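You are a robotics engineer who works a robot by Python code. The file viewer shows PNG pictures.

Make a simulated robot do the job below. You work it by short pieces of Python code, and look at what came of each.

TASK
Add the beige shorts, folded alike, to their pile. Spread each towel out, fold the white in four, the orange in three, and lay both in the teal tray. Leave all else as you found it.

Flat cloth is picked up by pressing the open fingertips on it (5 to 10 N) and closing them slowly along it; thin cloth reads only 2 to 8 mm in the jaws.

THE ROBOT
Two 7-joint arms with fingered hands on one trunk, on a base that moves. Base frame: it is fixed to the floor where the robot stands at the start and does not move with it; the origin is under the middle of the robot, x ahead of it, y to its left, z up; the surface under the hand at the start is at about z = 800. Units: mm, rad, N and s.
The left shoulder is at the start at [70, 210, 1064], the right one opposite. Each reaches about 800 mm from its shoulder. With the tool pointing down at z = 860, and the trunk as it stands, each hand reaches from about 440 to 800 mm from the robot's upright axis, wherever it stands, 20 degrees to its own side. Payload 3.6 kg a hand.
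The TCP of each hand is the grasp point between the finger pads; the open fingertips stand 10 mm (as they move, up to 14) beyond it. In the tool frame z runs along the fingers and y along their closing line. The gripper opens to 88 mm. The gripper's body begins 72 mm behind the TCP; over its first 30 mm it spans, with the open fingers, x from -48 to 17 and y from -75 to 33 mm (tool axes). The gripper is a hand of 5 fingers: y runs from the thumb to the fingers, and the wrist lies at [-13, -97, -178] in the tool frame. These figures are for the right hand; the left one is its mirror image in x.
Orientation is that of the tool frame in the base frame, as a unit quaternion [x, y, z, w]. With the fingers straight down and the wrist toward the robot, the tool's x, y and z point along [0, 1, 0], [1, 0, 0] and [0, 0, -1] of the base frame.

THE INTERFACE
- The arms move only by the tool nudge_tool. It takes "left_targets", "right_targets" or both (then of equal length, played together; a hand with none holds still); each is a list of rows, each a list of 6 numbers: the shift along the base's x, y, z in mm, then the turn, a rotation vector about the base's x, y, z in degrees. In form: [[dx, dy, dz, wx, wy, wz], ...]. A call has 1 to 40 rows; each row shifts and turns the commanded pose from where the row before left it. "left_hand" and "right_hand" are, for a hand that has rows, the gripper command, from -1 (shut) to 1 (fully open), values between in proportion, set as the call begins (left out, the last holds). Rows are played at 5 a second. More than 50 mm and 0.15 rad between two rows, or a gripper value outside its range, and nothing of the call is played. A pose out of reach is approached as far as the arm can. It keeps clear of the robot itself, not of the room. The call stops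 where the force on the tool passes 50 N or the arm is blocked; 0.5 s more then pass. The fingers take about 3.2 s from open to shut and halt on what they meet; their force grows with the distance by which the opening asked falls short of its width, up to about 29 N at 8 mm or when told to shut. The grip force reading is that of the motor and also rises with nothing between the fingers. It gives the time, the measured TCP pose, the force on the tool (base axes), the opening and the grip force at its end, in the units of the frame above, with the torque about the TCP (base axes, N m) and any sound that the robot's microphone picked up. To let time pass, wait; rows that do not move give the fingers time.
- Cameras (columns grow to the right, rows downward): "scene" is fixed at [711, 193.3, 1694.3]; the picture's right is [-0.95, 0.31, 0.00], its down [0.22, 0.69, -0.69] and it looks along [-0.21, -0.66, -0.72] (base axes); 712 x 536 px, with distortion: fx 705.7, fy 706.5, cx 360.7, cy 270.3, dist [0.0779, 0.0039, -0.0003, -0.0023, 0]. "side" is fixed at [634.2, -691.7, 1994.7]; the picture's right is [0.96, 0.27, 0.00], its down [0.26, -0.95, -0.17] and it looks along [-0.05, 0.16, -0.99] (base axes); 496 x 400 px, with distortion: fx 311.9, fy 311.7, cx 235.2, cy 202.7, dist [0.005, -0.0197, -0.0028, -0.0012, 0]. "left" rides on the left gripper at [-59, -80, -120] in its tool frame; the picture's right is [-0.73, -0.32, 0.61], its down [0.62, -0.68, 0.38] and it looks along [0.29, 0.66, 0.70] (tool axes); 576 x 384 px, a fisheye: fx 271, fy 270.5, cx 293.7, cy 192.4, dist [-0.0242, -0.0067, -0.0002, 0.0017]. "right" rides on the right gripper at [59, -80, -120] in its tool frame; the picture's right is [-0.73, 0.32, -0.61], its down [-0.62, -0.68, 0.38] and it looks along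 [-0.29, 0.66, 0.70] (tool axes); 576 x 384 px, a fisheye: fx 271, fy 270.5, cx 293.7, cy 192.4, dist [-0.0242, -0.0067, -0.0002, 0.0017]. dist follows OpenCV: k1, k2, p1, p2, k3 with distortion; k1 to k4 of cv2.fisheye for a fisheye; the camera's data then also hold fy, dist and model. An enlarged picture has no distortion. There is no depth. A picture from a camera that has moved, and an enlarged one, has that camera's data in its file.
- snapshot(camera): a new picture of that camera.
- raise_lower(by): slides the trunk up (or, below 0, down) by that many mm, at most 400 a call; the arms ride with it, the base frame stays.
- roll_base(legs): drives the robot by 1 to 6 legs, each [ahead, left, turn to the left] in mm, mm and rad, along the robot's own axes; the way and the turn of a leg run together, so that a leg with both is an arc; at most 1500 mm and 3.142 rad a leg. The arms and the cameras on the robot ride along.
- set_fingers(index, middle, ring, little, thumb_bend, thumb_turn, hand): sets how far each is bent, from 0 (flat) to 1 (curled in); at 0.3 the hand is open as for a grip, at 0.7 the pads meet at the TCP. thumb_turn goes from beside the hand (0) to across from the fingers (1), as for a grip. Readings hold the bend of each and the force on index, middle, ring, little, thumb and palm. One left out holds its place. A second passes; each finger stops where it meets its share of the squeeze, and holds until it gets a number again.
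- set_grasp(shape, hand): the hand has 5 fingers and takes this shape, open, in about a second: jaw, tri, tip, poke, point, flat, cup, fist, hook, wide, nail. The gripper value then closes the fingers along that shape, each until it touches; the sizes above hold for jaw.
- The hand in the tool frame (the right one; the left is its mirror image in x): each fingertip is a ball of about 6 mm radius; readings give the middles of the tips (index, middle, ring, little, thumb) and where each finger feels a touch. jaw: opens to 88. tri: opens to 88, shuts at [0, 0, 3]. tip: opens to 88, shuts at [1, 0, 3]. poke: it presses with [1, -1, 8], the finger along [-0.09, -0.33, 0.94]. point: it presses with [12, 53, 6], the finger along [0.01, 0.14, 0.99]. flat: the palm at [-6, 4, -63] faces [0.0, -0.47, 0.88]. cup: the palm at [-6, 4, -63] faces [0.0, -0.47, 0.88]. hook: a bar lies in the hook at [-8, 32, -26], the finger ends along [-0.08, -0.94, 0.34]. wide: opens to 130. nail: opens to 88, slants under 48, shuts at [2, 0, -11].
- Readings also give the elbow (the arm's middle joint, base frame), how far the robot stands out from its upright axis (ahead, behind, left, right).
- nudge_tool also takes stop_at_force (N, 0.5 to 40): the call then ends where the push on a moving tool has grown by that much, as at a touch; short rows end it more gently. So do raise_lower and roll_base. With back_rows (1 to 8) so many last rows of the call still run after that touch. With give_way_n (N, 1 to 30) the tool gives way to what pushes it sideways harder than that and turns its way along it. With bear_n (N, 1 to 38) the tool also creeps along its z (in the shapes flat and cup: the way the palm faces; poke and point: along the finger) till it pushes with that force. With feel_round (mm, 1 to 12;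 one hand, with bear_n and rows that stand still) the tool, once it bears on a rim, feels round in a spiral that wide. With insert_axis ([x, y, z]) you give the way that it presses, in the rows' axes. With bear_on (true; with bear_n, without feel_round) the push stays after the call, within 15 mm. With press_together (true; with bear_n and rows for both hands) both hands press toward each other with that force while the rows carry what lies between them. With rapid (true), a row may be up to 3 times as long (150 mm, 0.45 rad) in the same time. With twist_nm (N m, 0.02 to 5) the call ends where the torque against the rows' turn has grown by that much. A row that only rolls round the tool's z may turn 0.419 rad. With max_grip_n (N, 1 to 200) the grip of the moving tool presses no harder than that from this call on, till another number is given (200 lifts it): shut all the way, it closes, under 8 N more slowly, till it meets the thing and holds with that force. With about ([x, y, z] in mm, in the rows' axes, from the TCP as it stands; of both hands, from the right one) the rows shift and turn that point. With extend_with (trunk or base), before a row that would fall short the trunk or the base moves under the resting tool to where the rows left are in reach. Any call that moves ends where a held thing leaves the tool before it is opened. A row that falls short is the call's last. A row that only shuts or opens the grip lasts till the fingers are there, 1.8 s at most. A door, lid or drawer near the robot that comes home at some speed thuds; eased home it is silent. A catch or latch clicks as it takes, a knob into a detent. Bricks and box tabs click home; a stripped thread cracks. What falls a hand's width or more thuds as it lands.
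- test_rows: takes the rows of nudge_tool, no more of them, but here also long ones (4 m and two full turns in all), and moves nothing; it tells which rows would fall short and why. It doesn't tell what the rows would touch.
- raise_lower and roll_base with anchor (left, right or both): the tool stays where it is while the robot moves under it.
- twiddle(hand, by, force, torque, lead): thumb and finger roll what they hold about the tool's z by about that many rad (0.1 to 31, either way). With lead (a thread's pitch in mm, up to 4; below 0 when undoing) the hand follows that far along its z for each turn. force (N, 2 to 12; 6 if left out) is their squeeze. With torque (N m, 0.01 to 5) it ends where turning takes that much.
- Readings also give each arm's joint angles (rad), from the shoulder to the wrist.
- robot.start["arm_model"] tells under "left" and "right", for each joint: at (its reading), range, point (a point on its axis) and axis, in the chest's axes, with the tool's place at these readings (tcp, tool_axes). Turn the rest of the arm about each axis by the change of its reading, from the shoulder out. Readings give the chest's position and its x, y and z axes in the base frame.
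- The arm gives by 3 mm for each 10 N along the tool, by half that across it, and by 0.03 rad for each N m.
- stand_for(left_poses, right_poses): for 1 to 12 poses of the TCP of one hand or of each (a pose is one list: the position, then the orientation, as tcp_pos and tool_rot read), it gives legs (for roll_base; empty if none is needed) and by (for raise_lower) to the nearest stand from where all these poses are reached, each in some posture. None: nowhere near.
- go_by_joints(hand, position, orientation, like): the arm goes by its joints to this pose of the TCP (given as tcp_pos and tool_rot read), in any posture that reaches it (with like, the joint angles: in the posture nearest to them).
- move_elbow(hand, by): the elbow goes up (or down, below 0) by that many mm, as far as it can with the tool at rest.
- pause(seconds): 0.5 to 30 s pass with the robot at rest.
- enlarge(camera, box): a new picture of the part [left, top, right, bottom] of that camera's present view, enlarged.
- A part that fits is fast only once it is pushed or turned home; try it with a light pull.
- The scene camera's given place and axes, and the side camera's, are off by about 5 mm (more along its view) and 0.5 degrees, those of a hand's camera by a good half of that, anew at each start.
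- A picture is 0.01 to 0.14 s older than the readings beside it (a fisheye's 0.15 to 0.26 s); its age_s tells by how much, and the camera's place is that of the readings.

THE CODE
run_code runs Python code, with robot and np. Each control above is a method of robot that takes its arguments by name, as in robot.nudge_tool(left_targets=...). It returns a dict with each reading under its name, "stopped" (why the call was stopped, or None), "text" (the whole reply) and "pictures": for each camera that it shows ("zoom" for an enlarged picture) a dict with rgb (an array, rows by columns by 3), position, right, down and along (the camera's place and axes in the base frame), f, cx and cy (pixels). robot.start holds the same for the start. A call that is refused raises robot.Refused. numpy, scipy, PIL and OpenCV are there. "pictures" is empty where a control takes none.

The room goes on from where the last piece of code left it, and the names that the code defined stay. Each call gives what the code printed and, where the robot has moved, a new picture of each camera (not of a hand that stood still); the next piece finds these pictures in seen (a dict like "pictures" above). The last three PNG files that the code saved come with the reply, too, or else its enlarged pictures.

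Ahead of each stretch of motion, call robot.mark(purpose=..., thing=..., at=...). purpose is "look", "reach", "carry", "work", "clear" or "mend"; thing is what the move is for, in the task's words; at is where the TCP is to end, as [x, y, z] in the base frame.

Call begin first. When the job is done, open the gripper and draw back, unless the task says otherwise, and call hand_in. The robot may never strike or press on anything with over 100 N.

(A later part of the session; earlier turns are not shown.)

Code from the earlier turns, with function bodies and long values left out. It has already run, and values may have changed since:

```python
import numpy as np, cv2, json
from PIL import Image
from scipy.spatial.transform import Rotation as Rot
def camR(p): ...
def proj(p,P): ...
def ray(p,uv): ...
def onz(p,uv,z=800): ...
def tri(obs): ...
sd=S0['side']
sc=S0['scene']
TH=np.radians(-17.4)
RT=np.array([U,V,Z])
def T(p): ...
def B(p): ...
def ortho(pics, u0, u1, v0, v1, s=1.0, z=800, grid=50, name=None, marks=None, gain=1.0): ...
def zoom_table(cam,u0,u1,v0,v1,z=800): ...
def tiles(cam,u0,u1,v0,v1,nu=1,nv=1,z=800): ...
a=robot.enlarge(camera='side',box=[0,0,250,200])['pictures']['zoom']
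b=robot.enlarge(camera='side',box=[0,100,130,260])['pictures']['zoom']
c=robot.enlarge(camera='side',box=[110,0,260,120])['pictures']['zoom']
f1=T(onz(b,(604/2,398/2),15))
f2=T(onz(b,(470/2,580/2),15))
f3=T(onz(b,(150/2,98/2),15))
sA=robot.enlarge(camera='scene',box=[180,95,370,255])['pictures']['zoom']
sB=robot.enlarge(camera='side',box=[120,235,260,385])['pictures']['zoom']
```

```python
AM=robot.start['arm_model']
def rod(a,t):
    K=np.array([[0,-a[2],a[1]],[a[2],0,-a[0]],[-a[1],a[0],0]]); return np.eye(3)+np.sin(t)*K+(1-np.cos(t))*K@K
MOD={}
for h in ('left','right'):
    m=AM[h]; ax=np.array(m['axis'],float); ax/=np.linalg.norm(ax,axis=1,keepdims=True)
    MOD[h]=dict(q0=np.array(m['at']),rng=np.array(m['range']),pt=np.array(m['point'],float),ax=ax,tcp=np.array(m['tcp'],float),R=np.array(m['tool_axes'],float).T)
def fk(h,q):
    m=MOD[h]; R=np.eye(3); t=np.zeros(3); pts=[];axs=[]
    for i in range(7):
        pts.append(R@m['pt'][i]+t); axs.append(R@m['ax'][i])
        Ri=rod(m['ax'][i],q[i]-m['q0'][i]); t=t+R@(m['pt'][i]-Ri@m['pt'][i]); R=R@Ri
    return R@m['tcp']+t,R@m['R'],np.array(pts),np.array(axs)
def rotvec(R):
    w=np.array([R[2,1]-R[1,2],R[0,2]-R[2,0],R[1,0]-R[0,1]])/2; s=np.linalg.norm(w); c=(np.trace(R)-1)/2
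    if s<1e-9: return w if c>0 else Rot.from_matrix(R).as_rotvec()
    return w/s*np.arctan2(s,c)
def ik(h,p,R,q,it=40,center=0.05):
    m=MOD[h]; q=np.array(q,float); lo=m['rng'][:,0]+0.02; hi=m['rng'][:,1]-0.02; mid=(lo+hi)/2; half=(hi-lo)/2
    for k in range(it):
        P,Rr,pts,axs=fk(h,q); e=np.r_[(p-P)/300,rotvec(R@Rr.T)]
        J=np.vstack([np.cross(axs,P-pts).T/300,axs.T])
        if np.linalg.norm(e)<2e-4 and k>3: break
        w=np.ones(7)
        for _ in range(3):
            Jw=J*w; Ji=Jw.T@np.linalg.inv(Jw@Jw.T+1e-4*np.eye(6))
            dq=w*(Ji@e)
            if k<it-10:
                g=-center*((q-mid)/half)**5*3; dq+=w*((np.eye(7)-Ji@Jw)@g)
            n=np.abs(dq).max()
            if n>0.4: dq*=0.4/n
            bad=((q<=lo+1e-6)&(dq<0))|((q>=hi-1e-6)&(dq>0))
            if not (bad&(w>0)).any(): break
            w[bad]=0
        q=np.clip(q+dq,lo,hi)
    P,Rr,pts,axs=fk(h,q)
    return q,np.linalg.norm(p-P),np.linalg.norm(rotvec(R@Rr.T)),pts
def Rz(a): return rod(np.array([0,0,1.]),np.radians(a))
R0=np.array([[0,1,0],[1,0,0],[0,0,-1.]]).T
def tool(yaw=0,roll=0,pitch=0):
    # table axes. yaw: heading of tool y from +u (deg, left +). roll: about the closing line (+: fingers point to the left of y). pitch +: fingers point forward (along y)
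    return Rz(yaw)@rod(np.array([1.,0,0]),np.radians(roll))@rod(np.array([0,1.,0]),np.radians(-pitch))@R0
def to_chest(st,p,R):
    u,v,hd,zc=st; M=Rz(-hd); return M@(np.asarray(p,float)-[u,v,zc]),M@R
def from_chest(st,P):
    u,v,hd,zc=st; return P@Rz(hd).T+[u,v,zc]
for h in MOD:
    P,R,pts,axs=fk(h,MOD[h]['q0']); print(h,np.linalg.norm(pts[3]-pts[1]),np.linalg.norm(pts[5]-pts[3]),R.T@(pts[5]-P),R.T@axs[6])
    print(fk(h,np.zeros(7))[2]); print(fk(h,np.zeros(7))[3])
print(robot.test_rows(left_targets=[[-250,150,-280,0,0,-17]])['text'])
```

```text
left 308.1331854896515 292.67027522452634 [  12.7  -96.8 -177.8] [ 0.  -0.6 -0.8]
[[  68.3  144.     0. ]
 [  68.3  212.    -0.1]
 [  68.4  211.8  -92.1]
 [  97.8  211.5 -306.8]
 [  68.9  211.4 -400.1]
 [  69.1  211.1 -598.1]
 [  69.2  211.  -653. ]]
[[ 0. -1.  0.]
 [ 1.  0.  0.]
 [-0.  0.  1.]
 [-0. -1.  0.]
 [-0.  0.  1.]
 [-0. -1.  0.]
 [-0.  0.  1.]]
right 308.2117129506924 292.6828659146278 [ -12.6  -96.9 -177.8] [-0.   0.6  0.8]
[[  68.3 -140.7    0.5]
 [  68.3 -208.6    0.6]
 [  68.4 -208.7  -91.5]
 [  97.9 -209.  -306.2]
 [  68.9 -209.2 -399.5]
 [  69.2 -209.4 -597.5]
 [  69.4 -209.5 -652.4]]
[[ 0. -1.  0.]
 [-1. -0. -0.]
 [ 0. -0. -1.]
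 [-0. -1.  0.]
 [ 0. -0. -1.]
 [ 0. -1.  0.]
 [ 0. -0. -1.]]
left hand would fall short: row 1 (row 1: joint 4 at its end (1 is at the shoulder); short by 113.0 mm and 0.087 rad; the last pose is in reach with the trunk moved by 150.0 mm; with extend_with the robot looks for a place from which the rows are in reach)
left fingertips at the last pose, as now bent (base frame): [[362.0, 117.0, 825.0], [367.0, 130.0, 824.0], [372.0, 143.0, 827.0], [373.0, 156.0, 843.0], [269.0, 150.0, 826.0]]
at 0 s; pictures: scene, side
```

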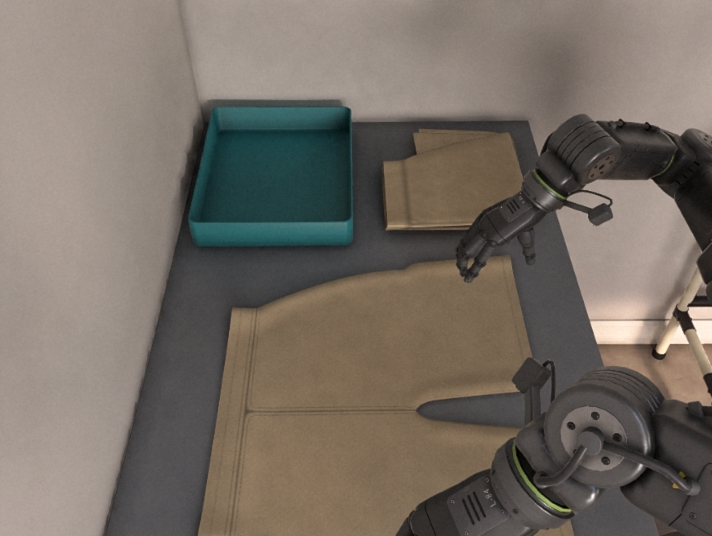

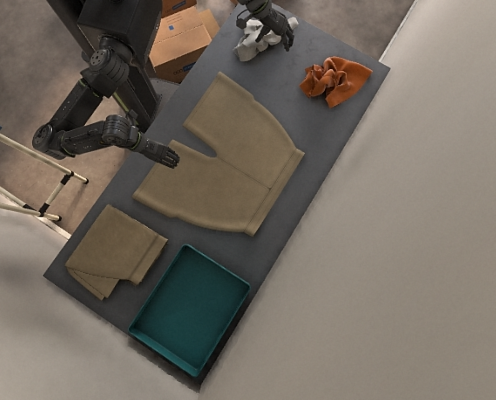

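```python
for z in (1100,1150,1200,1250): print(z,'chest top corners',onz(a,[(315/2,100/2),(505/2,152/2),(642/2,48/2)],z).tolist())
for z in (800,850,900,950): print(z,'chest bottom front',onz(a,[(575/2,272/2)],z))
for z in (100,150,200,250,300): print(z,'mast foot',onz(a,[(645/2,375/2),(592/2,512/2)],z).tolist())
t1=tiles('side',300,880,-540,180,2,2)
raw=ortho([sd]+t1,300,880,-540,180,1.5,name='sh.png',gain=1.2)
def mask_beige(raw):
    r=raw.astype(int); return ((r[...,0]-r[...,2])>25)&(r[...,0]>70)
def contour(raw,mask,u1,v1,s,eps=3):
    m=cv2.morphologyEx(mask.astype(np.uint8),cv2.MORPH_OPEN,np.ones((3,3),np.uint8))
    cs,_=cv2.findContours(m,cv2.RETR_EXTERNAL,cv2.CHAIN_APPROX_NONE); c=max(cs,key=cv2.contourArea)
    ap=cv2.approxPolyDP(c,eps*s,True)[:,0]
    return np.c_[u1-ap[:,1]/s,v1-ap[:,0]/s],cv2.contourArea(c)/s/s
print(contour(raw,mask_beige(raw),880,180,1.5))
t2=tiles('side',250,620,-920,-530,1,1)
raw=ortho([sd]+t2,250,620,-920,-530,2,z=820,name='pile.png',gain=1.2)
print(contour(raw,mask_beige(raw),620,-530,2))
t3=tiles('scene',250,620,-920,-530,1,1)
raw=ortho([sc]+t3,250,620,-920,-530,2,z=820,name='pile2.png',gain=1.2)
print(contour(raw,mask_beige(raw),620,-530,2))
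```

```text
1100 chest top corners [[-52.5777805148349, -116.06163555568662, 1100.0], [114.17388576705434, -119.59728556852144, 1100.0], [192.76400533287455, 2.507844786939586, 1100.0]]
1150 chest top corners [[-14.197441825059855, -148.23098642437515, 1150.0], [143.23536527040432, -151.56904785931602, 1150.0], [217.43350319065507, -36.287720474429534, 1150.0]]
1200 chest top corners [[24.18289686471519, -180.40033729306373, 1200.0], [172.29684477375434, -183.5408101501106, 1200.0], [242.10300104843571, -75.08328573579877, 1200.0]]
1250 chest top corners [[62.56323555449035, -212.56968816175237, 1250.0], [201.35832427710443, -215.51257244090522, 1250.0], [266.77249890621624, -113.87885099716777, 1250.0]]
800 chest bottom front [ 58.9 -44.1 800. ]
850 chest bottom front [ 83.  -71.2 850. ]
900 chest bottom front [107.  -98.3 900. ]
950 chest bottom front [ 131.1 -125.4  950. ]
100 mast foot [[-105.55101525527368, 186.86620890952486, 100.0], [-115.30122987828429, -67.84792660253117, 100.00000000000023]]
150 mast foot [[-86.02942832184692, 163.68137202480636, 150.0], [-95.52234061142724, -84.31100976602579, 149.99999999999977]]
200 mast foot [[-66.50784138842027, 140.49653514008776, 199.99999999999977], [-75.74345134457008, -100.77409292952052, 200.0]]
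250 mast foot [[-46.9862544549934, 117.31169825536915, 250.0], [-55.96456207771291, -117.23717609301525, 250.0]]
300 mast foot [[-27.46466752156664, 94.12686137065054, 300.0], [-36.18567281085575, -133.70025925650998, 300.0]]
(array([[ 826. , -372. ],
       [ 824. ,   21.3],
       [ 784.7,   21.3],
       [ 670. ,   77.3],
       [ 597.3,   98.7],
       [ 536. ,  105.3],
       [ 514. ,  120. ],
       [ 343.3,  135.3],
       [ 347.3, -146.7],
       [ 508.7, -163.3],
       [ 525.3, -168.7],
       [ 536.7, -180. ],
       [ 530. , -189.3],
       [ 513.3, -197.3],
       [ 347.3, -218. ],
       [ 347.3, -248.7],
       [ 414. , -262. ],
       [ 424. , -282. ],
       [ 420.7, -291.3],
       [ 427.3, -300.7],
       [ 420. , -305.3],
       [ 422.7, -312.7],
       [ 416.7, -318. ],
       [ 357.3, -327.3],
       [ 348. , -333.3],
       [ 349.3, -498.7],
       [ 518. , -482.7],
       [ 542.7, -466. ],
       [ 602.7, -458. ],
       [ 669.3, -436.7],
       [ 740.7, -403.3],
       [ 787.3, -373.3]]), 245506.22222222222)
(array([[ 565.5, -555.5],
       [ 299. , -569. ],
       [ 295.5, -656. ],
       [ 298. , -823. ],
       [ 302.5, -840. ],
       [ 336.5, -834.5],
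       [ 341. , -838.5],
       [ 312. , -841.5],
       [ 335. , -854. ],
       [ 490. , -865.5],
       [ 490.5, -849.5],
       [ 502.5, -845. ],
       [ 499. , -770. ],
       [ 529.5, -753. ],
       [ 567.5, -748.5]]), 73208.625)
(array([[ 566.5, -544. ],
       [ 418. , -544.5],
       [ 415. , -549.5],
       [ 502. , -551. ],
       [ 410. , -556. ],
       [ 382. , -598. ],
       [ 323.5, -635.5],
       [ 302.5, -654. ],
       [ 294. , -683. ],
       [ 293.5, -813. ],
       [ 299.5, -841. ],
       [ 318. , -838. ],
       [ 347. , -846. ],
       [ 486. , -857. ],
       [ 487. , -844.5],
       [ 499. , -840. ],
       [ 496.5, -768.5],
       [ 525.5, -750. ],
       [ 564.5, -746.5],
       [ 564.5, -662. ],
       [ 566. , -684.5],
       [ 568.5, -668.5],
       [ 565. , -561.5],
       [ 563. , -575.5]]), 67318.375)
at 0 s; pictures: sh.png, pile.png, pile2.png
```

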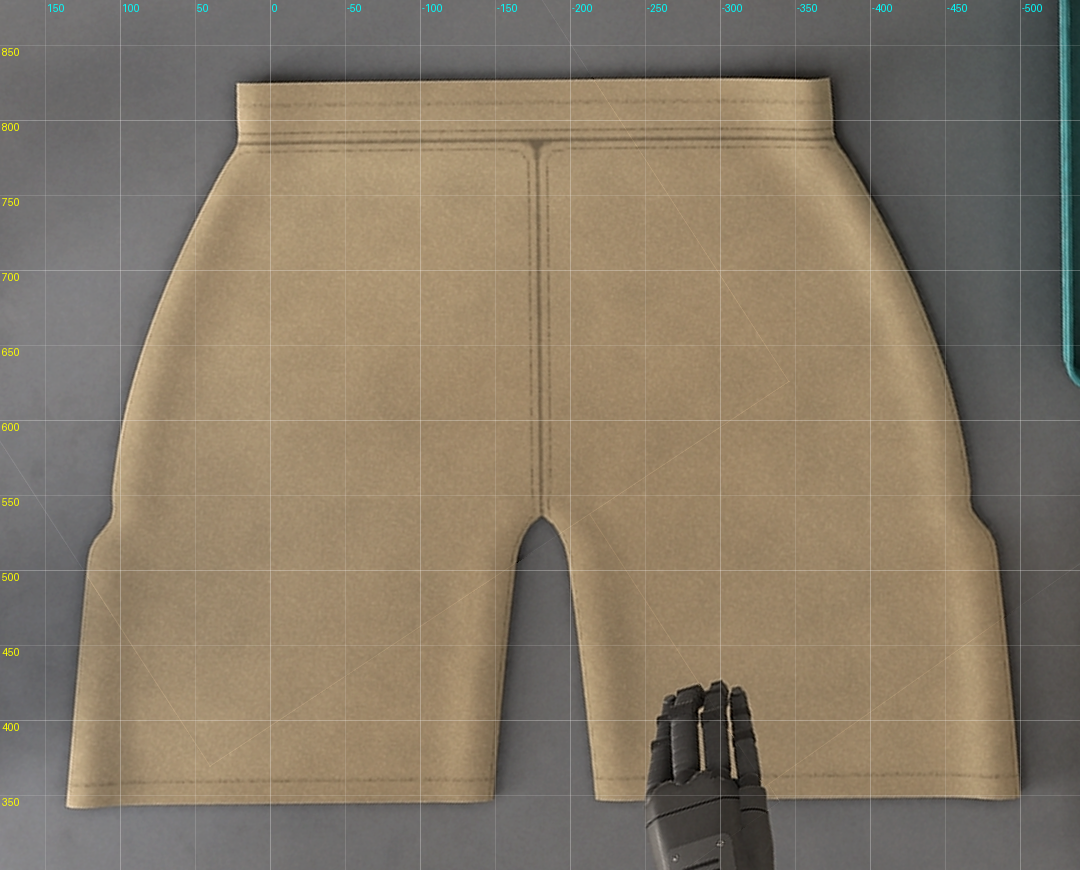

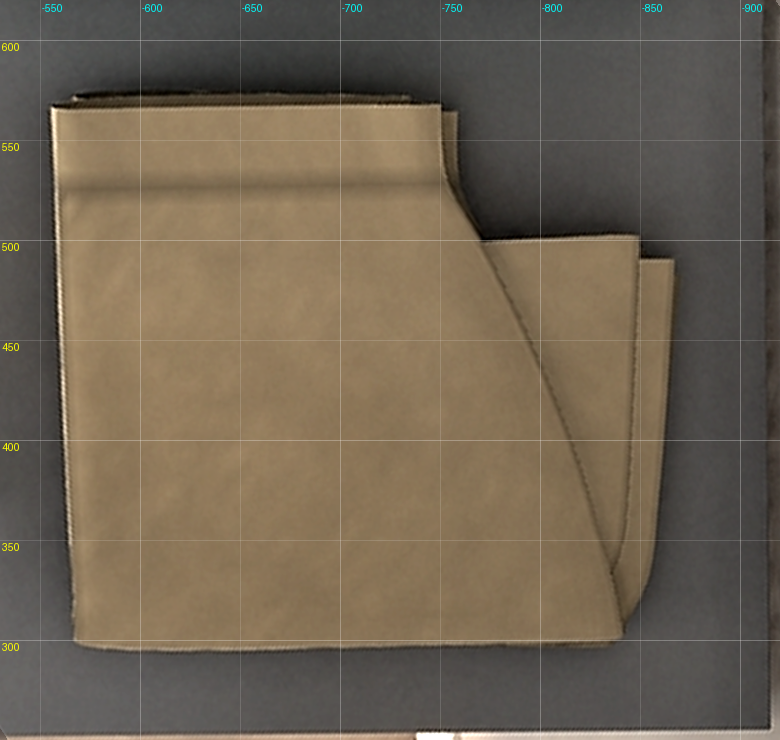

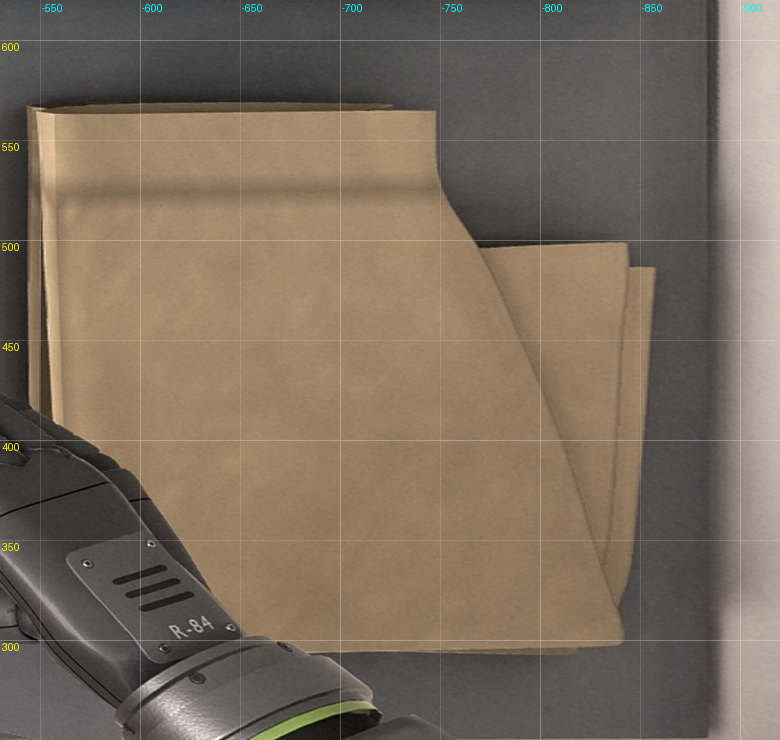

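```python
SH=np.array([68.3,210.3,0.]); E0=np.array([29.5,0,-306.7]); F0=np.array([-28.9,0,-291.3])
RT0=fk('left',np.zeros(7))[1]; WT=np.array([12.7,-96.8,-177.8]); MIR=np.diag([1.,-1,1]); MX=np.diag([-1.,1,1])
RNG=MOD['left']['rng']
def Ry_(q): c,s=np.cos(q),np.sin(q); return np.array([[c,0,-s],[0,1,0],[s,0,c]])
_q4=np.linspace(0.2,2.7,400); _d=np.array([np.linalg.norm(E0+Ry_(q)@F0) for q in _q4])
PHI=np.linspace(-np.pi,np.pi,90,endpoint=False)
def aik(h,p,R):
    """all swivel solutions in chest axes: q (n,7), elbow (n,3), wrist, margin (n)"""
    if h=='right': p=MIR@p; R=MIR@R@MX
    W=p+R@WT; dv=W-SH; d=np.linalg.norm(dv)
    if d>_d[0] or d<_d[-1]: return None
    q4=np.interp(-d,-_d,_q4); R4=Ry_(q4); w=E0+R4@F0; n=dv/d; wn=w/np.linalg.norm(w)
    ax=np.cross(wn,n); s=np.linalg.norm(ax); Ra=rod(ax/s,np.arctan2(s,wn@n))
    K=np.array([[0,-n[2],n[1]],[n[2],0,-n[0]],[-n[1],n[0],0]])
    Rs=(np.eye(3)+np.sin(PHI)[:,None,None]*K+(1-np.cos(PHI))[:,None,None]*(K@K))@Ra
    q2=np.arcsin(np.clip(-Rs[:,1,2],-1,1)); q1=-np.arctan2(Rs[:,0,2],Rs[:,2,2]); q3=np.arctan2(Rs[:,1,0],Rs[:,1,1])
    Rw=np.transpose(Rs@R4,(0,2,1))@(R@RT0.T)
    b=np.arccos(np.clip(Rw[:,2,2],-1,1)); a5=np.arctan2(Rw[:,1,2],Rw[:,0,2]); a7=np.arctan2(Rw[:,2,1],-Rw[:,2,0])
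    wr=lambda x:(x+np.pi)%(2*np.pi)-np.pi
    Q=np.vstack([np.c_[q1,q2,q3,np.full_like(q1,q4),a5,-b,a7],np.c_[q1,q2,q3,np.full_like(q1,q4),wr(a5+np.pi),b,wr(a7+np.pi)]])
    El=np.vstack([SH+Rs@E0]*2)
    mg=np.minimum(Q-RNG[:,0],RNG[:,1]-Q).min(1)
    if h=='right': El=El@MIR; W=MIR@W
    return Q,El,W,mg,d
def boxd(P,lo,hi): return np.linalg.norm(np.maximum(np.maximum(lo-P,P-hi),0),axis=-1)
CH_LO=np.array([-250,-145,-115.]); CH_HI=np.array([170,145,90.])
def arm_pts(h,El,W,p,R):
    t=np.linspace(0,1,6)[:,None]
    cam=p+R@np.array([59 if h=='right' else -59,-80,-120.])
    hand=np.vstack([W+(p+R@np.array([-10 if h=='right' else 10,0,-60.])-W)*np.linspace(0,1,4)[:,None],cam,p])
    fore=El[:,None,:]+(W-El)[:,None,:]*t[None]
    return fore,hand
def best(h,st,p,R,branch=-1,ret=False):
    pc,Rc=to_chest(st,p,R); s=aik(h,pc,Rc)
    if s is None: return (-1,None) if ret else -1
    Q,El,W,mg,d=s
    fore,hand=arm_pts(h,El,W,pc,Rc)
    cl=np.minimum(boxd(fore,CH_LO,CH_HI).min(1)-60,boxd(hand,CH_LO,CH_HI).min()-55)
    ft=from_chest(st,fore.reshape(-1,3)).reshape(fore.shape)
    tb=boxd(ft,np.array([240,-930,0.]),np.array([950,540,810.])).min(1)-65
    wl=ft[...,1].min(1)+935-75
    sc_=np.minimum.reduce([mg,cl/200,tb/200,wl/200,np.full_like(mg,(598-d)/100)])
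    if branch: sc_=np.where(np.sign(Q[:,5])==branch,sc_,-2)
    i=sc_.argmax()
    if ret: return sc_[i],dict(q=Q[i],el=from_chest(st,El[i]),pts=from_chest(st,np.vstack([fore[i],hand])),mg=mg[i],cl=cl[i],d=d)
    return sc_[i]
st0=(0,-2,17.4,1064)
np.set_printoptions(precision=2,suppress=True,linewidth=170)
print(best('left',st0,T(robot.start['left_tcp_pos']),tool(17.4),ret=True)[1]['q'],best('right',st0,T(robot.start['right_tcp_pos']),tool(17.4),ret=True)[1]['q'])
for r in (380,420,440,460,780,800): print(r,best('left',(0,0,0,1064),[r*.94,r*.34,860],tool(0)))
import time,itertools
def bestyaw(h,st,p,yaws,rolls=(0,)):
    return max((best(h,st,p,tool(y,r)),y,r) for y in yaws for r in rolls)
t0=time.time(); res=[]
for hd in (0,15,30,45):
  for u0 in (40,80,120,160):
    for zc in (1064,1130,1200):
      for v0 in (-350,-450,-550):
        st=(u0,v0,hd,zc)
        a_=bestyaw('left',st,[365,-480,810],(-90,-60,-30,0)); b_=bestyaw('right',st,[805,-371,810],(0,30,60),(0,-20,-35))
        res.append((min(a_[0],b_[0]),st,a_,b_))
res.sort(reverse=True)
for r in res[:20]: print(np.round(r[0],2),r[1],np.round(r[2],2),np.round(r[3],2))
print(time.time()-t0)
```

```text
[ 2.48  0.08 -2.21  1.34  2.02 -1.07  1.05] [ 2.84 -0.02  2.02  2.4  -1.77 -0.84 -2.16]
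380 -0.12645522802365416
420 -0.011541697009880725
440 0.05006253632002711
460 0.11414212695633852
780 0.25292561598856084
800 0.058231598584759466
0.51 (120, -550, 45, 1200) [  0.51 -90.     0.  ] [ 0.56 60.    0.  ]
0.47 (80, -550, 45, 1200) [  0.47 -60.     0.  ] [ 0.54 30.    0.  ]
0.46 (120, -550, 30, 1200) [  0.51 -90.     0.  ] [  0.46  60.   -20.  ]
0.46 (80, -450, 30, 1200) [  0.46 -90.     0.  ] [  0.53  60.   -20.  ]
0.43 (40, -550, 45, 1200) [  0.47 -60.     0.  ] [  0.43  60.   -35.  ]
0.41 (80, -350, 15, 1200) [  0.41 -90.     0.  ] [  0.44  60.   -35.  ]
0.4 (160, -550, 45, 1200) [  0.4 -90.    0. ] [ 0.56 60.    0.  ]
0.39 (160, -550, 30, 1200) [  0.39 -90.     0.  ] [ 0.56 30.    0.  ]
0.38 (80, -550, 30, 1130) [  0.38 -90.     0.  ] [  0.44  60.   -35.  ]
0.38 (120, -450, 15, 1200) [  0.38 -90.     0.  ] [  0.44  60.   -35.  ]
0.37 (80, -550, 45, 1130) [  0.37 -90.     0.  ] [ 0.56 30.    0.  ]
0.36 (40, -550, 45, 1130) [  0.36 -90.     0.  ] [  0.52  60.   -20.  ]
0.36 (40, -450, 30, 1200) [  0.43 -60.     0.  ] [  0.36  60.   -35.  ]
0.35 (40, -550, 45, 1064) [  0.35 -90.     0.  ] [ 0.55 30.    0.  ]
0.35 (120, -450, 30, 1200) [  0.35 -90.     0.  ] [ 0.56 30.    0.  ]
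0.35 (40, -550, 30, 1064) [  0.41 -90.     0.  ] [  0.35  60.   -35.  ]
0.34 (120, -350, 0, 1200) [  0.35 -90.     0.  ] [  0.34  60.   -35.  ]
0.33 (40, -450, 30, 1130) [  0.33 -90.     0.  ] [  0.44  60.   -35.  ]
0.3 (120, -350, 15, 1200) [  0.3 -90.    0. ] [0.56 0.   0.  ]
0.29 (40, -350, 15, 1130) [  0.29 -90.     0.  ] [  0.4  60.  -35. ]
0.6525049209594727
at 0 s; pictures: none, as the robot has not moved
```

```python
def cands(h,st,p,R,branch=-1,step=2):
    pc,Rc=to_chest(st,p,R); s=aik(h,pc,Rc)
    if s is None: return None
    Q,El,W,mg,d=s
    k=np.where((np.sign(Q[:,5])==branch)&(mg>-0.05))[0][::step] if branch else np.where(mg>-0.05)[0][::step]
    if len(k)==0: return None
    Q,El,mg=Q[k],El[k],mg[k]
    fore,hand=arm_pts(h,El,W,pc,Rc)
    cl=np.minimum(boxd(fore,CH_LO,CH_HI).min(1)-60,boxd(hand,CH_LO,CH_HI).min()-55)
    ft=from_chest(st,fore.reshape(-1,3)).reshape(fore.shape)
    tb=boxd(ft,np.array([240,-930,0.]),np.array([950,540,810.])).min(1)-65
    wl=ft[...,1].min(1)+935-75
    sc_=np.minimum.reduce([mg,cl/200,tb/200,wl/200,np.full_like(mg,(598-d)/100)])
    S=SH*[1,1 if h=='left' else -1,1]
    up=S+(El-S)[:,None,:]*np.array([.33,.66])[None,:,None]
    pts=np.concatenate([up,fore,np.broadcast_to(hand,(len(k),)+hand.shape)],1)
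    rad=np.r_[[55]*2,[60,50,50,50,50,55],[55,45,45,45,25,25]]
    return sc_,pts,rad,Q,El
def pair(st,pl,Rl,pr,Rr,ret=False):
    a=cands('left',st,pl,Rl); b=cands('right',st,pr,Rr)
    if a is None or b is None: return (-1,None) if ret else -1
    D=np.linalg.norm(a[1][:,None,:,None,:]-b[1][None,:,None,:,:],axis=-1)-a[2][:,None]-b[2][None,:]
    D=D.min((2,3)); S=np.minimum(np.minimum(a[0][:,None],b[0][None,:]),(D-10)/200)
    i,j=np.unravel_index(S.argmax(),S.shape)
    if ret: return S[i,j],dict(sl=a[0][i],sr=b[0][j],D=D[i,j],ql=a[3][i],qr=b[3][j],el=from_chest(st,a[4][i]),er=from_chest(st,b[4][j]))
    return S[i,j]
NS,NE=[365,120,810],[365,-480,810]; FS,FE=[805,10,810],[805,-365,810]
t0=time.time()
for cfg in ('RfarLnear','LfarRnear'):
    res=[]; sg=1 if cfg[0]=='R' else -1
    for hd in (0,15,30,45):
      for u0 in (60,110,160):
        for zc in (1130,1200,1260):
          for yn in (-90,-60):
            for yf,rf in ((30,0),(60,-20),(90,-35)):
              def f(v0,N,F):
                  st=(u0,v0,sg*hd,zc)
                  if sg==1: return pair(st,N,tool(yn),F,tool(yf,rf))
                  return pair(st,F,tool(-yf,-rf),N,tool(-yn))
              vs=np.arange(-550,101,100) if sg==1 else np.arange(-450,201,100)
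              s=np.array([f(v,NS,FS) for v in vs]); e=np.array([f(v,NE,FE) for v in vs])
              for i in range(len(vs)):
                  for j in range(len(vs)):
                      m=min(s[i],e[j])
                      if m>0.1: res.append((min(m,0.35)-abs(vs[i]-vs[j])/2000,m,sg*hd,u0,zc,yn,yf,rf,vs[i],vs[j]))
    res.sort(reverse=True); print(cfg,time.time()-t0)
    for r in res[:14]: print(np.array(r))
```

```text
RfarLnear 4.686800718307495
[   0.25    0.45   45.    160.   1260.    -60.     60.    -20.   -250.   -450.  ]
[   0.25    0.45   45.    160.   1260.    -60.     30.      0.   -250.   -450.  ]
[   0.25    0.44   45.    160.   1260.    -60.     90.    -35.   -250.   -450.  ]
[   0.25    0.38   45.    160.   1260.    -90.     90.    -35.   -250.   -450.  ]
[   0.25    0.38   45.    160.   1260.    -90.     60.    -20.   -250.   -450.  ]
[   0.25    0.38   45.    160.   1260.    -90.     30.      0.   -250.   -450.  ]
[   0.24    0.34   30.    160.   1260.    -60.     90.    -35.   -150.   -350.  ]
[   0.24    0.34   30.    160.   1260.    -60.     60.    -20.   -150.   -350.  ]
[   0.24    0.34   30.    160.   1260.    -60.     30.      0.   -150.   -350.  ]
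[   0.23    0.28   45.    160.   1260.    -60.     90.    -35.   -250.   -350.  ]
[   0.23    0.28   45.    160.   1260.    -60.     60.    -20.   -250.   -350.  ]
[   0.23    0.28   45.    160.   1260.    -60.     30.      0.   -250.   -350.  ]
[   0.21    0.31   30.    160.   1260.    -90.     90.    -35.   -150.   -350.  ]
[   0.21    0.31   30.    160.   1260.    -90.     60.    -20.   -150.   -350.  ]
LfarRnear 9.502915859222412
[   0.3     0.35  -45.    160.   1260.    -60.     90.    -35.     50.    -50.  ]
[   0.26    0.31  -45.    160.   1260.    -90.     90.    -35.     50.    -50.  ]
[   0.25    0.41  -30.    160.   1260.    -60.     90.    -35.     50.   -150.  ]
[   0.25    0.41  -30.    160.   1260.    -90.     90.    -35.     50.   -150.  ]
[   0.25    0.38  -45.    160.   1260.    -60.     90.    -35.     50.   -150.  ]
[   0.25    0.38  -45.    160.   1260.    -60.     60.    -20.     50.   -150.  ]
[   0.25    0.38  -45.    160.   1260.    -60.     30.      0.     50.   -150.  ]
[   0.25    0.35  -45.    160.   1260.    -60.     90.    -35.    150.    -50.  ]
[   0.25    0.35  -45.    160.   1260.    -90.     90.    -35.    150.    -50.  ]
[   0.25    0.35  -15.    160.   1260.    -90.     90.    -35.    -50.   -250.  ]
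[   0.22    0.32  -15.    160.   1260.    -60.     90.    -35.    -50.   -250.  ]
[   0.21    0.31  -30.    110.   1200.    -90.     90.    -35.     50.   -150.  ]
[   0.21    0.26  -30.    160.   1260.    -60.     90.    -35.    -50.   -150.  ]
[   0.21    0.26  -30.    160.   1260.    -60.     60.    -20.    -50.   -150.  ]
at 0 s; pictures: none, as the robot has not moved
```

```python
def mast_ok(u0,hd):
    c=np.array([[-60,145,0],[-60,-145,0]])@Rz(hd).T
    return 240-(u0+c[:,0].max())
res=[]
for hd in (-15,-25,-35,-45,-55):
  for u0 in (140,170,200):
    if mast_ok(u0,hd)<20: continue
    for zc in (1220,1260,1300,1340):
      for v0 in (-150,-100,-50,0,50):
        st=(u0,v0,hd,zc)
        s=max((pair(st,FS,tool(-yf,rf),NS,tool(yn)),yn,yf,rf) for yn in (70,90) for yf,rf in ((70,15),(90,25)))
        if s[0]<0.1: continue
        e=max((pair(st,FE,tool(-yf,rf,-20),NE,tool(yn,0,20)),yn,yf,rf) for yn in (70,90) for yf,rf in ((70,15),(90,25)))
        m=pair(st,[805,-178,970],tool(-80,20,-10),[365,-178,1040],tool(80,0,10))
        res.append((min(s[0],e[0],m),st,s,e,m))
res.sort(reverse=True)
for r in res[:15]: print(np.round(r[0],2),r[1],np.array(r[2]),np.array(r[3]),round(r[4],2))
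res=[]
for hd in (10,0,-10,-20,-30,-40):
  for u0 in (-20,20,60,100):
    for zc in (1200,1260,1320,1380):
      for v0 in (-400,-450,-500,-550,-600):
        st=(u0,v0,hd,zc)
        s=[pair(st,[u,-580,z],tool(0),[u,-820,z],tool(0)) for u,z in ((580,1120),(440,970),(297,830))]
        g=pair(st,[552,-200,810],tool(0),[552,-440,810],tool(0))
        res.append((min(s),st,s,g))
res.sort(reverse=True)
for r in res[:20]: print(np.round(r[0],2),r[1],np.array(r[2]),round(r[3],2))
```

```text
0.03 (140, -50, -45, 1220) [ 0.1 70.  90.  25. ] [ 0.03 70.   90.   25.  ] 0.17
-1 (200, 50, -15, 1340) [ 0.29 90.   70.   15.  ] [-1 90 90 25] 0.01
-1 (200, 50, -15, 1300) [ 0.53 90.   70.   15.  ] [-1 90 90 25] -1
-1 (200, 50, -15, 1260) [ 0.45 90.   90.   25.  ] [-1 90 90 25] -1
-1 (200, 50, -15, 1220) [ 0.29 90.   90.   25.  ] [-1 90 90 25] -1
-1 (200, 50, -25, 1340) [ 0.55 90.   70.   15.  ] [-1 90 90 25] 0.1
-1 (200, 50, -25, 1300) [ 0.53 90.   70.   15.  ] [-1 90 90 25] 0.03
-1 (200, 50, -25, 1260) [ 0.45 90.   90.   25.  ] [-1 90 90 25] -0.02
-1 (200, 50, -25, 1220) [ 0.29 90.   90.   25.  ] [-1 90 90 25] -0.05
-1 (200, 0, -15, 1340) [ 0.4 90.  70.  15. ] [-1 90 90 25] -1
-1 (200, 0, -15, 1300) [ 0.52 90.   70.   15.  ] [-1 90 90 25] -1
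-1 (200, 0, -15, 1260) [ 0.45 90.   90.   25.  ] [-1 90 90 25] -1
-1 (200, 0, -15, 1220) [ 0.29 90.   90.   25.  ] [-1 90 90 25] -1
-1 (200, 0, -25, 1340) [ 0.48 70.   90.   25.  ] [-1 90 90 25] 0.02
-1 (200, 0, -25, 1300) [ 0.47 70.   90.   25.  ] [-1 90 90 25] -1
0.14 (60, -500, 10, 1380) [0.14 0.14 0.14] 0.31
0.14 (20, -400, -10, 1380) [0.14 0.14 0.14] 0.11
0.14 (20, -400, -20, 1380) [0.14 0.14 0.14] -1
0.14 (20, -450, 0, 1380) [0.14 0.14 0.14] 0.22
0.14 (20, -450, 0, 1320) [0.14 0.14 0.14] 0.31
0.14 (20, -500, 10, 1380) [0.14 0.14 0.14] 0.27
0.14 (20, -500, 10, 1260) [0.14 0.14 0.14] 0.31
0.14 (-20, -400, -10, 1380) [0.14 0.14 0.14] -1
0.14 (-20, -400, -20, 1380) [0.14 0.14 0.14] -1
0.14 (-20, -450, 0, 1380) [0.14 0.14 0.14] -1
0.14 (-20, -450, 0, 1320) [0.14 0.14 0.14] 0.31
0.14 (-20, -450, -20, 1380) [0.14 0.14 0.14] -1
0.14 (-20, -450, -30, 1380) [0.14 0.14 0.14] -1
0.14 (-20, -500, 10, 1380) [0.14 0.14 0.14] -0.02
0.14 (-20, -500, 10, 1320) [0.14 0.14 0.14] 0.31
0.14 (-20, -550, 10, 1380) [0.14 0.14 0.14] -1
0.13 (20, -550, 10, 1380) [0.13 0.14 0.14] 0.07
0.13 (20, -500, 10, 1320) [0.14 0.13 0.14] 0.31
0.13 (-20, -500, 10, 1260) [0.14 0.14 0.13] 0.31
0.13 (60, -550, 10, 1380) [0.13 0.14 0.14] 0.29
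at 0 s; pictures: none, as the robot has not moved
```

```python
res=[]
for hd in (-15,-25,-35,-45):
  for u0 in (120,150,180):
    if mast_ok(u0,hd)<20: continue
    for zc in (1200,1240,1280):
      for v0 in (-50,0,50):
        st=(u0,v0,hd,zc)
        s=max((pair(st,FS,tool(-yf,rf),NS,tool(yn)),yn,yf,rf) for yn in (70,90) for yf,rf in ((70,15),(90,15),(90,25)))
        if s[0]<0.15: continue
        m1=pair(st,[805,-70,940],tool(-80,20,-5),[365,-60,1020],tool(80,0,5))
        for step in (200,250):
            st2=(u0,v0-step,hd,zc)
            e=max((pair(st2,FE,tool(-yf,rf,-20),NE,tool(yn,0,15)),yn,yf,rf) for yn in (70,90) for yf,rf in ((70,15),(90,15),(90,25)))
            res.append((min(s[0],e[0],m1),st,step,s,e,m1))
res.sort(reverse=True)
for r in res[:15]: print(np.round(r[0],2),r[1],r[2],np.array(r[3]),np.array(r[4]),round(r[5],2))
```

```text
0.18 (120, 50, -45, 1280) 250 [ 0.31 70.   90.   25.  ] [ 0.41 70.   90.   25.  ] 0.18
0.18 (120, 50, -45, 1280) 200 [ 0.31 70.   90.   25.  ] [ 0.2 90.  90.  25. ] 0.18
0.15 (120, 50, -45, 1240) 250 [ 0.3 70.  90.  25. ] [ 0.41 70.   90.   25.  ] 0.15
0.15 (120, 50, -45, 1240) 200 [ 0.3 70.  90.  25. ] [ 0.39 70.   90.   25.  ] 0.15
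0.15 (120, 50, -45, 1200) 250 [ 0.21 90.   90.   25.  ] [ 0.41 70.   90.   25.  ] 0.15
0.15 (120, 50, -45, 1200) 200 [ 0.21 90.   90.   25.  ] [ 0.41 70.   90.   25.  ] 0.15
0.14 (120, 50, -35, 1280) 250 [ 0.41 70.   90.   25.  ] [ 0.14 90.   90.   25.  ] 0.15
0.12 (120, 50, -35, 1240) 250 [ 0.39 70.   90.   25.  ] [ 0.32 90.   90.   25.  ] 0.12
0.12 (120, 50, -35, 1200) 250 [ 0.26 90.   90.   25.  ] [ 0.41 90.   90.   25.  ] 0.12
0.12 (120, 50, -35, 1200) 200 [ 0.26 90.   90.   25.  ] [ 0.22 90.   90.   25.  ] 0.12
0.08 (150, 50, -45, 1280) 250 [ 0.37 70.   90.   25.  ] [ 0.41 90.   90.   25.  ] 0.08
0.08 (150, 50, -45, 1280) 200 [ 0.37 70.   90.   25.  ] [ 0.41 70.   90.   25.  ] 0.08
0.07 (120, 50, -35, 1240) 200 [ 0.39 70.   90.   25.  ] [ 0.07 90.   90.   25.  ] 0.12
0.05 (120, 50, -25, 1200) 250 [ 0.31 90.   90.   25.  ] [ 0.13 90.   90.   25.  ] 0.05
0.04 (150, 50, -45, 1240) 250 [ 0.35 70.   90.   25.  ] [ 0.41 70.   90.   25.  ] 0.04
at 0 s; pictures: none, as the robot has not moved
```

```python
for st in ((120,50,-45,1240),(140,0,-40,1240),(140,50,-40,1280)):
  for zn in (960,1000):
    for yn in (50,70,90):
      for pn in (0,15):
        s,d=pair(st,[805,-70,930],tool(-90,25,-5),[365,-60,zn],tool(yn,0,pn),True)
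        if d: print(st,zn,yn,pn,round(s,2),round(d['sl'],2),round(d['sr'],2),round(d['D']),d['qr'],d['er'])
```

```text
(120, 50, -45, 1240) 960 50 0 -0.01 0.05 -0.01 162 [ 2.3  -0.32 -2.46  2.25 -0.64 -0.38  2.76] [ 261.33 -228.15 1412.95]
(120, 50, -45, 1240) 960 50 15 0.11 0.15 0.11 192 [ 0.35  0.32 -0.98  2.3   0.88 -1.31 -0.33] [  52.18 -281.17  964.55]
(120, 50, -45, 1240) 960 70 0 0.11 0.15 0.11 140 [ 0.9   0.28 -1.34  2.13  1.21 -1.29 -0.32] [ 149.09 -358.4  1057.04]
(120, 50, -45, 1240) 960 70 15 0.23 0.26 0.23 170 [ 0.78  0.41 -1.27  2.13  1.36 -1.07 -0.55] [ 100.66 -364.86 1037.76]
(120, 50, -45, 1240) 960 90 0 0.25 0.26 0.25 108 [ 1.27  0.24 -1.64  2.    1.64 -1.04 -0.69] [ 193.48 -384.08 1147.85]
(120, 50, -45, 1240) 960 90 15 0.4 0.46 0.4 214 [ 1.18  0.34 -1.61  1.94  1.89 -0.94 -1.  ] [ 160.78 -395.28 1124.43]
(120, 50, -45, 1240) 1000 50 0 -0.13 -0.05 -0.13 156 [ 2.45 -0.28 -2.4   2.29 -0.83 -0.33  3.02] [ 234.17 -216.13 1450.02]
(120, 50, -45, 1240) 1000 50 15 -0.06 -0.05 -0.06 176 [ 2.35 -0.25 -2.55  2.36 -0.93 -0.7   2.94] [ 244.1  -240.96 1428.94]
(120, 50, -45, 1240) 1000 70 0 0.03 0.05 0.03 137 [ 2.42 -0.28 -2.44  2.17 -1.77 -0.35 -2.65] [ 239.02 -222.2  1442.81]
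(120, 50, -45, 1240) 1000 70 15 0.12 0.15 0.12 156 [ 0.7   0.33 -1.08  2.19  1.34 -1.28 -0.49] [ 110.2  -342.31 1019.6 ]
(120, 50, -45, 1240) 1000 90 0 0.21 0.26 0.21 84 [ 1.25  0.24 -1.49  2.04  1.66 -1.18 -0.64] [ 194.17 -382.51 1145.18]
(120, 50, -45, 1240) 1000 90 15 0.32 0.38 0.32 187 [ 1.15  0.34 -1.46  1.99  1.85 -1.06 -0.89] [ 160.15 -393.56 1120.06]
(140, 0, -40, 1240) 960 50 0 -0.05 -0.02 -0.05 152 [ 2.3  -0.37 -2.35  2.36 -0.22 -0.51  2.49] [ 309.97 -247.95 1410.79]
(140, 0, -40, 1240) 960 50 15 -0.02 0.07 -0.02 181 [ 2.17 -0.34 -2.52  2.42 -0.55 -0.86  2.6 ] [ 323.03 -274.09 1379.52]
(140, 0, -40, 1240) 960 70 0 -0.04 -0.02 -0.04 153 [ 2.3  -0.35 -2.4   2.26 -0.9  -0.32  2.83] [ 308.7  -255.53 1410.58]
(140, 0, -40, 1240) 960 70 15 0.09 0.13 0.09 174 [ 0.47  0.33 -1.11  2.28  1.07 -1.28 -0.44] [ 120.65 -356.7   979.45]
(140, 0, -40, 1240) 960 90 0 0.05 0.07 0.05 130 [ 1.    0.23 -1.47  2.13  1.35 -1.25 -0.46] [ 229.4  -401.77 1077.07]
(140, 0, -40, 1240) 960 90 15 0.2 0.22 0.2 173 [ 0.83  0.34 -1.35  2.11  1.5  -1.13 -0.73] [ 181.36 -407.26 1043.54]
(140, 0, -40, 1240) 1000 50 0 -0.25 -0.02 -0.25 135 [ 2.48 -0.31 -2.28  2.4  -0.3  -0.42  2.66] [ 278.1  -238.58 1452.1 ]
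(140, 0, -40, 1240) 1000 50 15 -0.13 -0.02 -0.13 160 [ 2.35 -0.3  -2.44  2.49 -0.57 -0.81  2.72] [ 296.09 -262.3  1425.89]
(140, 0, -40, 1240) 1000 70 0 -0.21 -0.02 -0.21 136 [ 2.5  -0.35 -2.35  2.3  -1.2  -0.37 -3.05] [ 278.15 -229.28 1453.31]
(140, 0, -40, 1240) 1000 70 15 -0.09 -0.02 -0.09 159 [ 2.35 -0.27 -2.5   2.34 -1.2  -0.64  3.03] [ 292.77 -272.2  1426.82]
(140, 0, -40, 1240) 1000 90 0 -0.04 -0.02 -0.04 124 [ 2.42 -0.31 -2.36  2.17 -2.07 -0.38 -2.53] [ 287.04 -249.45 1440.26]
(140, 0, -40, 1240) 1000 90 15 0.08 0.13 0.08 135 [ 0.87  0.31 -1.27  2.16  1.53 -1.2  -0.63] [ 194.26 -407.15 1052.19]
(140, 50, -40, 1280) 960 50 0 0.15 0.18 0.15 154 [ 0.74  0.46 -1.41  2.32  0.78 -1.23  0.11] [ 136.98 -366.86 1071.01]
(140, 50, -40, 1280) 960 50 15 0.17 0.18 0.17 200 [ 0.11  0.41 -0.87  2.34  0.8  -1.24 -0.45] [  30.65 -265.53  993.62]
(140, 50, -40, 1280) 960 70 0 0.21 0.22 0.21 182 [ 0.85  0.44 -1.43  2.21  1.1  -1.17 -0.28] [ 158.18 -376.87 1091.58]
(140, 50, -40, 1280) 960 70 15 0.32 0.36 0.32 229 [ 0.64  0.56 -1.27  2.19  1.26 -0.99 -0.59] [  99.13 -371.52 1064.85]
(140, 50, -40, 1280) 960 90 0 0.31 0.36 0.31 210 [ 1.13  0.38 -1.65  2.09  1.47 -1.03 -0.65] [ 205.36 -392.99 1152.21]
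(140, 50, -40, 1280) 960 90 15 0.46 0.5 0.46 242 [ 1.1   0.49 -1.67  2.02  1.78 -0.84 -1.  ] [ 175.26 -406.95 1147.69]
(140, 50, -40, 1280) 1000 50 0 -0.04 -0.01 -0.04 163 [ 2.32 -0.28 -2.51  2.39 -0.52 -0.5   2.66] [ 298.61 -223.59 1458.68]
(140, 50, -40, 1280) 1000 50 15 0.08 0.1 0.08 185 [ 0.21  0.4  -0.88  2.42  0.82 -1.33 -0.32] [  55.64 -280.66  998.68]
(140, 50, -40, 1280) 1000 70 0 0.04 0.1 0.04 141 [ 0.88  0.42 -1.35  2.28  1.17 -1.26 -0.22] [ 170.42 -377.94 1100.  ]
(140, 50, -40, 1280) 1000 70 15 0.17 0.18 0.17 164 [ 0.54  0.48 -1.06  2.27  1.24 -1.21 -0.54] [ 101.47 -347.97 1043.92]
(140, 50, -40, 1280) 1000 90 0 0.18 0.22 0.18 167 [ 1.1   0.38 -1.5   2.15  1.49 -1.17 -0.59] [ 204.69 -391.03 1147.88]
(140, 50, -40, 1280) 1000 90 15 0.32 0.36 0.32 206 [ 1.06  0.49 -1.51  2.09  1.75 -0.97 -0.89] [ 170.42 -406.17 1142.1 ]
at 0 s; pictures: none, as the robot has not moved
```

```python
ST={'r':robot.start}
def upd(r):
    if 'left_tcp_pos' in r: ST['r']=r
    return r
def pose(h):
    r=ST['r']; return T(r[h+'_tcp_pos']), RT@Rot.from_quat(r[h+'_tool_rot']).as_matrix()
def stance():
    r=ST['r']; x,y,a=r['robot x, y, heading']; p=T([x,y,0]); return (p[0],p[1],np.degrees(a-TH),r['chest position'][2])
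def ypr(R):
    M=R@R0.T; e=Rot.from_matrix(M).as_euler('ZXY',degrees=True); return np.array([e[0],e[1],-e[2]])
def show(r=None,hands=('left','right')):
    r=r or ST['r']
    print('stopped:',r.get('stopped'),'| t',r['clock'],'| stance',np.array(stance()))
    for h in hands:
        p,R=pose(h)
        print(' ',h,'p',np.round(p,1),'ypr',np.round(ypr(R)),'F',np.round(T(r[h+'_force']),1),'w',r[h+'_grip_width'],'gf',r[h+'_finger_force'],'ff',r[h+'_finger forces'],'\n      q',r[h+'_joint angles'],'el',np.round(T(r[h+'_elbow'])))
from scipy.interpolate import PchipInterpolator
from scipy.spatial.transform import Slerp
def mkpath(p0,R0_,wps,smooth=True):
    P=[np.asarray(p0,float)];Rs=[R0_]
    for w in wps:
        P.append(np.asarray(w[0],float) if w[0] is not None else P[-1]); Rs.append(w[1] if len(w)>1 and w[1] is not None else Rs[-1])
    return np.array(P),Rs
def plan(L=None,R=None,step=40,rstep=0.12,smooth=True,ease=True):
    """L,R: lists of (pos, rot) waypoints in table axes, equal length when both are given"""
    paths={h:mkpath(*pose(h),w) for h,w in (('left',L),('right',R)) if w}
    n=len(next(iter(paths.values()))[0]); dur=np.zeros(n-1)
    for P,Rs in paths.values():
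        assert len(P)==n
        for i in range(n-1): dur[i]=max(dur[i],np.linalg.norm(P[i+1]-P[i])/step,np.linalg.norm(rotvec(Rs[i+1]@Rs[i].T))/rstep,1e-3)
    t=np.r_[0,np.cumsum(dur)]; N=max(1,int(np.ceil(t[-1]*(1.12 if ease else 1))))
    while True:
        w=np.ones(N)
        if ease and N>=4: w[0]=w[-1]=0.5
        s=np.r_[0,np.cumsum(w)]/w.sum()*t[-1]; s[-1]=t[-1]; out={}; ok=True; full={}
        for h,(P,Rs) in paths.items():
            Pi=PchipInterpolator(t,P,axis=0)(s) if (smooth and n>2) else np.stack([np.interp(s,t,P[:,k]) for k in range(3)],1)
            Ri=Slerp(t,Rot.from_matrix(np.array(Rs)))(np.clip(s,0,t[-1]))
            dP=B(np.diff(Pi,axis=0)); dR=B((Ri[1:]*Ri[:-1].inv()).as_rotvec())
            if np.linalg.norm(dP,axis=1).max()>49.5 or np.linalg.norm(dR,axis=1).max()>0.148: ok=False
            out[h+'_targets']=np.c_[dP,np.degrees(dR)].round(3).tolist()
        if ok: return out
        N+=1
def test(rows):
    n=len(next(iter(rows.values())))
    if n>40:
        k=int(np.ceil(n/40)); rr={}
        for h,v in rows.items():
            v=np.array(v); o=[]
            for i in range(0,n,k):
                Rr=Rot.identity()
                for x in v[i:i+k]: Rr=Rot.from_rotvec(np.radians(x[3:]))*Rr
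                o.append(np.r_[v[i:i+k,:3].sum(0),np.degrees(Rr.as_rotvec())].tolist())
            rr[h]=o
        rows=rr
    t=robot.test_rows(**rows)['text']; print(n,'rows:','\n'.join(l for l in t.split('\n') if 'fingertips at' not in l and not l.startswith('at '))); return t
def gval(w): return float(np.clip(w/44-1,-1,1))
def play(rows,**kw):
    n=len(next(iter(rows.values())))
    for i in range(0,n,40):
        r=upd(robot.nudge_tool(**{k:v[i:i+40] for k,v in rows.items()},**kw))
        if r['stopped']: break
    return r
def go(L=None,R=None,lw=None,rw=None,step=40,rstep=0.12,smooth=True,ease=True,**kw):
    rows=plan(L,R,step,rstep,smooth,ease)
    if lw is not None: kw['left_hand']=gval(lw)
    if rw is not None: kw['right_hand']=gval(rw)
    return play(rows,**kw)
def legs_to(*targets):
    u,v,hd,_=stance(); legs=[]
    for (u1,v1,h1) in targets:
        th=np.radians(h1-hd); d=(Rz(-hd)@[u1-u,v1-v,0])[:2]
        if abs(th)>1e-4:
            Vm=np.array([[np.sin(th),-(1-np.cos(th))],[1-np.cos(th),np.sin(th)]])/th; d=np.linalg.solve(Vm,d)
        legs.append([float(d[0]),float(d[1]),float(th)]); u,v,hd=u1,v1,h1
    return legs
def drive(*targets,**kw): return upd(robot.roll_base(legs=legs_to(*targets),**kw))
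def trunk(zc,**kw): return upd(robot.raise_lower(by=float(zc-stance()[3]),**kw))
def mark(purpose,thing,at): robot.mark(purpose=purpose,thing=thing,at=[float(x) for x in B(at)])
show()
print(legs_to((85,-15,5),(130,40,-42)))
mark('reach','beige shorts',[805,0,810])
r=trunk(1260); show()
r=drive((85,-15,5),(130,40,-42)); show(); print(r['text'])
```

```text
stopped: None | t 0.0 | stance [   0.5    -2.25   17.46 1064.1 ]
  left p [ 546.8  155.1 1105.9] ypr [17.  0. -0.] F [0. 0. 0.] w 87.8 gf 0.0 ff [0.1, 0.0, 0.1, 0.0, 0.1, 0.0] 
      q [2.386, 0.148, -2.042, 1.353, 1.85, -1.182, 1.108] el [ 208.  306. 1279.]
  right p [ 413.3 -312.3  965.6] ypr [18.  0. -0.] F [0. 0. 0.] w 87.8 gf 0.0 ff [0.0, 0.0, 0.0, 0.1, 0.1, 0.0] 
      q [-1.141, 1.03, 1.644, 2.402, 1.562, -1.412, 0.293] el [  96. -481. 1011.]
[[80.56222287977296, -29.013418314165563, -0.21742082724729686], [25.944122628857542, 68.33644181391668, -0.8203047484373349]]
stopped: None | t 3.0 | stance [   0.5    -2.25   17.46 1260.2 ]
  left p [ 547.3  154.7 1301.2] ypr [17.  0. -0.] F [-0.3  0.2 -0.7] w 87.8 gf 0.0 ff [0.0, 0.1, 0.0, 0.0, 0.1, 0.1] 
      q [2.388, 0.148, -2.046, 1.354, 1.852, -1.178, 1.108] el [ 208.  306. 1475.]
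  right p [ 413.7 -312.1 1160.6] ypr [18.  0. -0.] F [-0.1  0.2 -0.8] w 87.8 gf 0.0 ff [0.0, 0.0, 0.0, 0.1, 0.0, 0.0] 
      q [-1.141, 1.03, 1.639, 2.402, 1.56, -1.41, 0.295] el [  96. -481. 1207.]
stopped: None | t 6.3 | stance [ 128.51   38.7   -42.13 1260.2 ]
  left p [ 540.9 -352.3 1301.9] ypr [-42.   0.  -0.] F [ 0.3  0.4 -0.3] w 87.8 gf 0.0 ff [0.1, 0.0, 0.0, 0.0, 0.0, 0.1] 
      q [2.388, 0.147, -2.046, 1.353, 1.854, -1.182, 1.107] el [ 500.   16. 1475.]
  right p [  70.1 -472.9 1161.6] ypr [-42.   0.  -0.] F [-0.5  0.  -0.1] w 87.8 gf 0.0 ff [0.0, 0.0, 0.0, 0.0, 0.0, 0.1] 
      q [-1.14, 1.03, 1.642, 2.402, 1.564, -1.414, 0.293] el [-236. -285. 1207.]
clock: 6.3
left_tcp_pos: [410.8, -497.9, 1301.9]
left_tool_rot: [0.965, 0.262, 0.001, -0.001]
left_force: [0.4, 0.3, -0.3]
left_ft_torque: [-0.06, 0.03, -0.04]
left_grip_width: 87.8
left_finger_force: 0.0
left_shape: jaw
left_bend: [0.3, 0.3, 0.3, 0.3, 0.3, 0.97]
left_finger forces: [0.1, 0.0, 0.0, 0.0, 0.0, 0.1]
left_fingertips: [[-4.7, 49.1, 2.1], [9.1, 49.9, 3.0], [23.1, 50.3, 0.2], [36.1, 47.8, -16.2], [0.9, -49.9, 1.2]]
left_joint angles: [2.388, 0.147, -2.046, 1.353, 1.854, -1.182, 1.107]
left_elbow: [482.0, -134.0, 1475.0]
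right_tcp_pos: [-74.5, -472.2, 1161.6]
right_tool_rot: [0.965, 0.262, 0.001, -0.001]
right_force: [-0.5, 0.2, -0.1]
right_ft_torque: [-0.02, -0.09, 0.02]
right_grip_width: 87.8
right_finger_force: 0.0
right_shape: jaw
right_bend: [0.3, 0.3, 0.3, 0.3, 0.3, 0.97]
right_finger forces: [0.0, 0.0, 0.0, 0.0, 0.0, 0.1]
right_fingertips: [[5.3, 49.5, 2.6], [-8.7, 49.9, 2.6], [-23.2, 50.7, 0.4], [-35.9, 48.6, -15.9], [-0.1, -49.5, 0.4]]
right_joint angles: [-1.14, 1.03, 1.642, 2.402, 1.564, -1.414, 0.293]
right_elbow: [-310.0, -201.0, 1207.0]
trunk travel left (down, up): [-796.0, 144.0]
robot x, y, heading: [134.2, -1.5, -1.039]
stands out: [630.0, 270.0, 300.0, 550.0]
chest position: [136.7, -2.3, 1260.2]
chest axes: [[0.5054, -0.8629, -0.0016], [0.8629, 0.5054, 0.0013], [-0.0003, -0.0021, 1.0]]
at 6 s; pictures: scene, right, left, side
```

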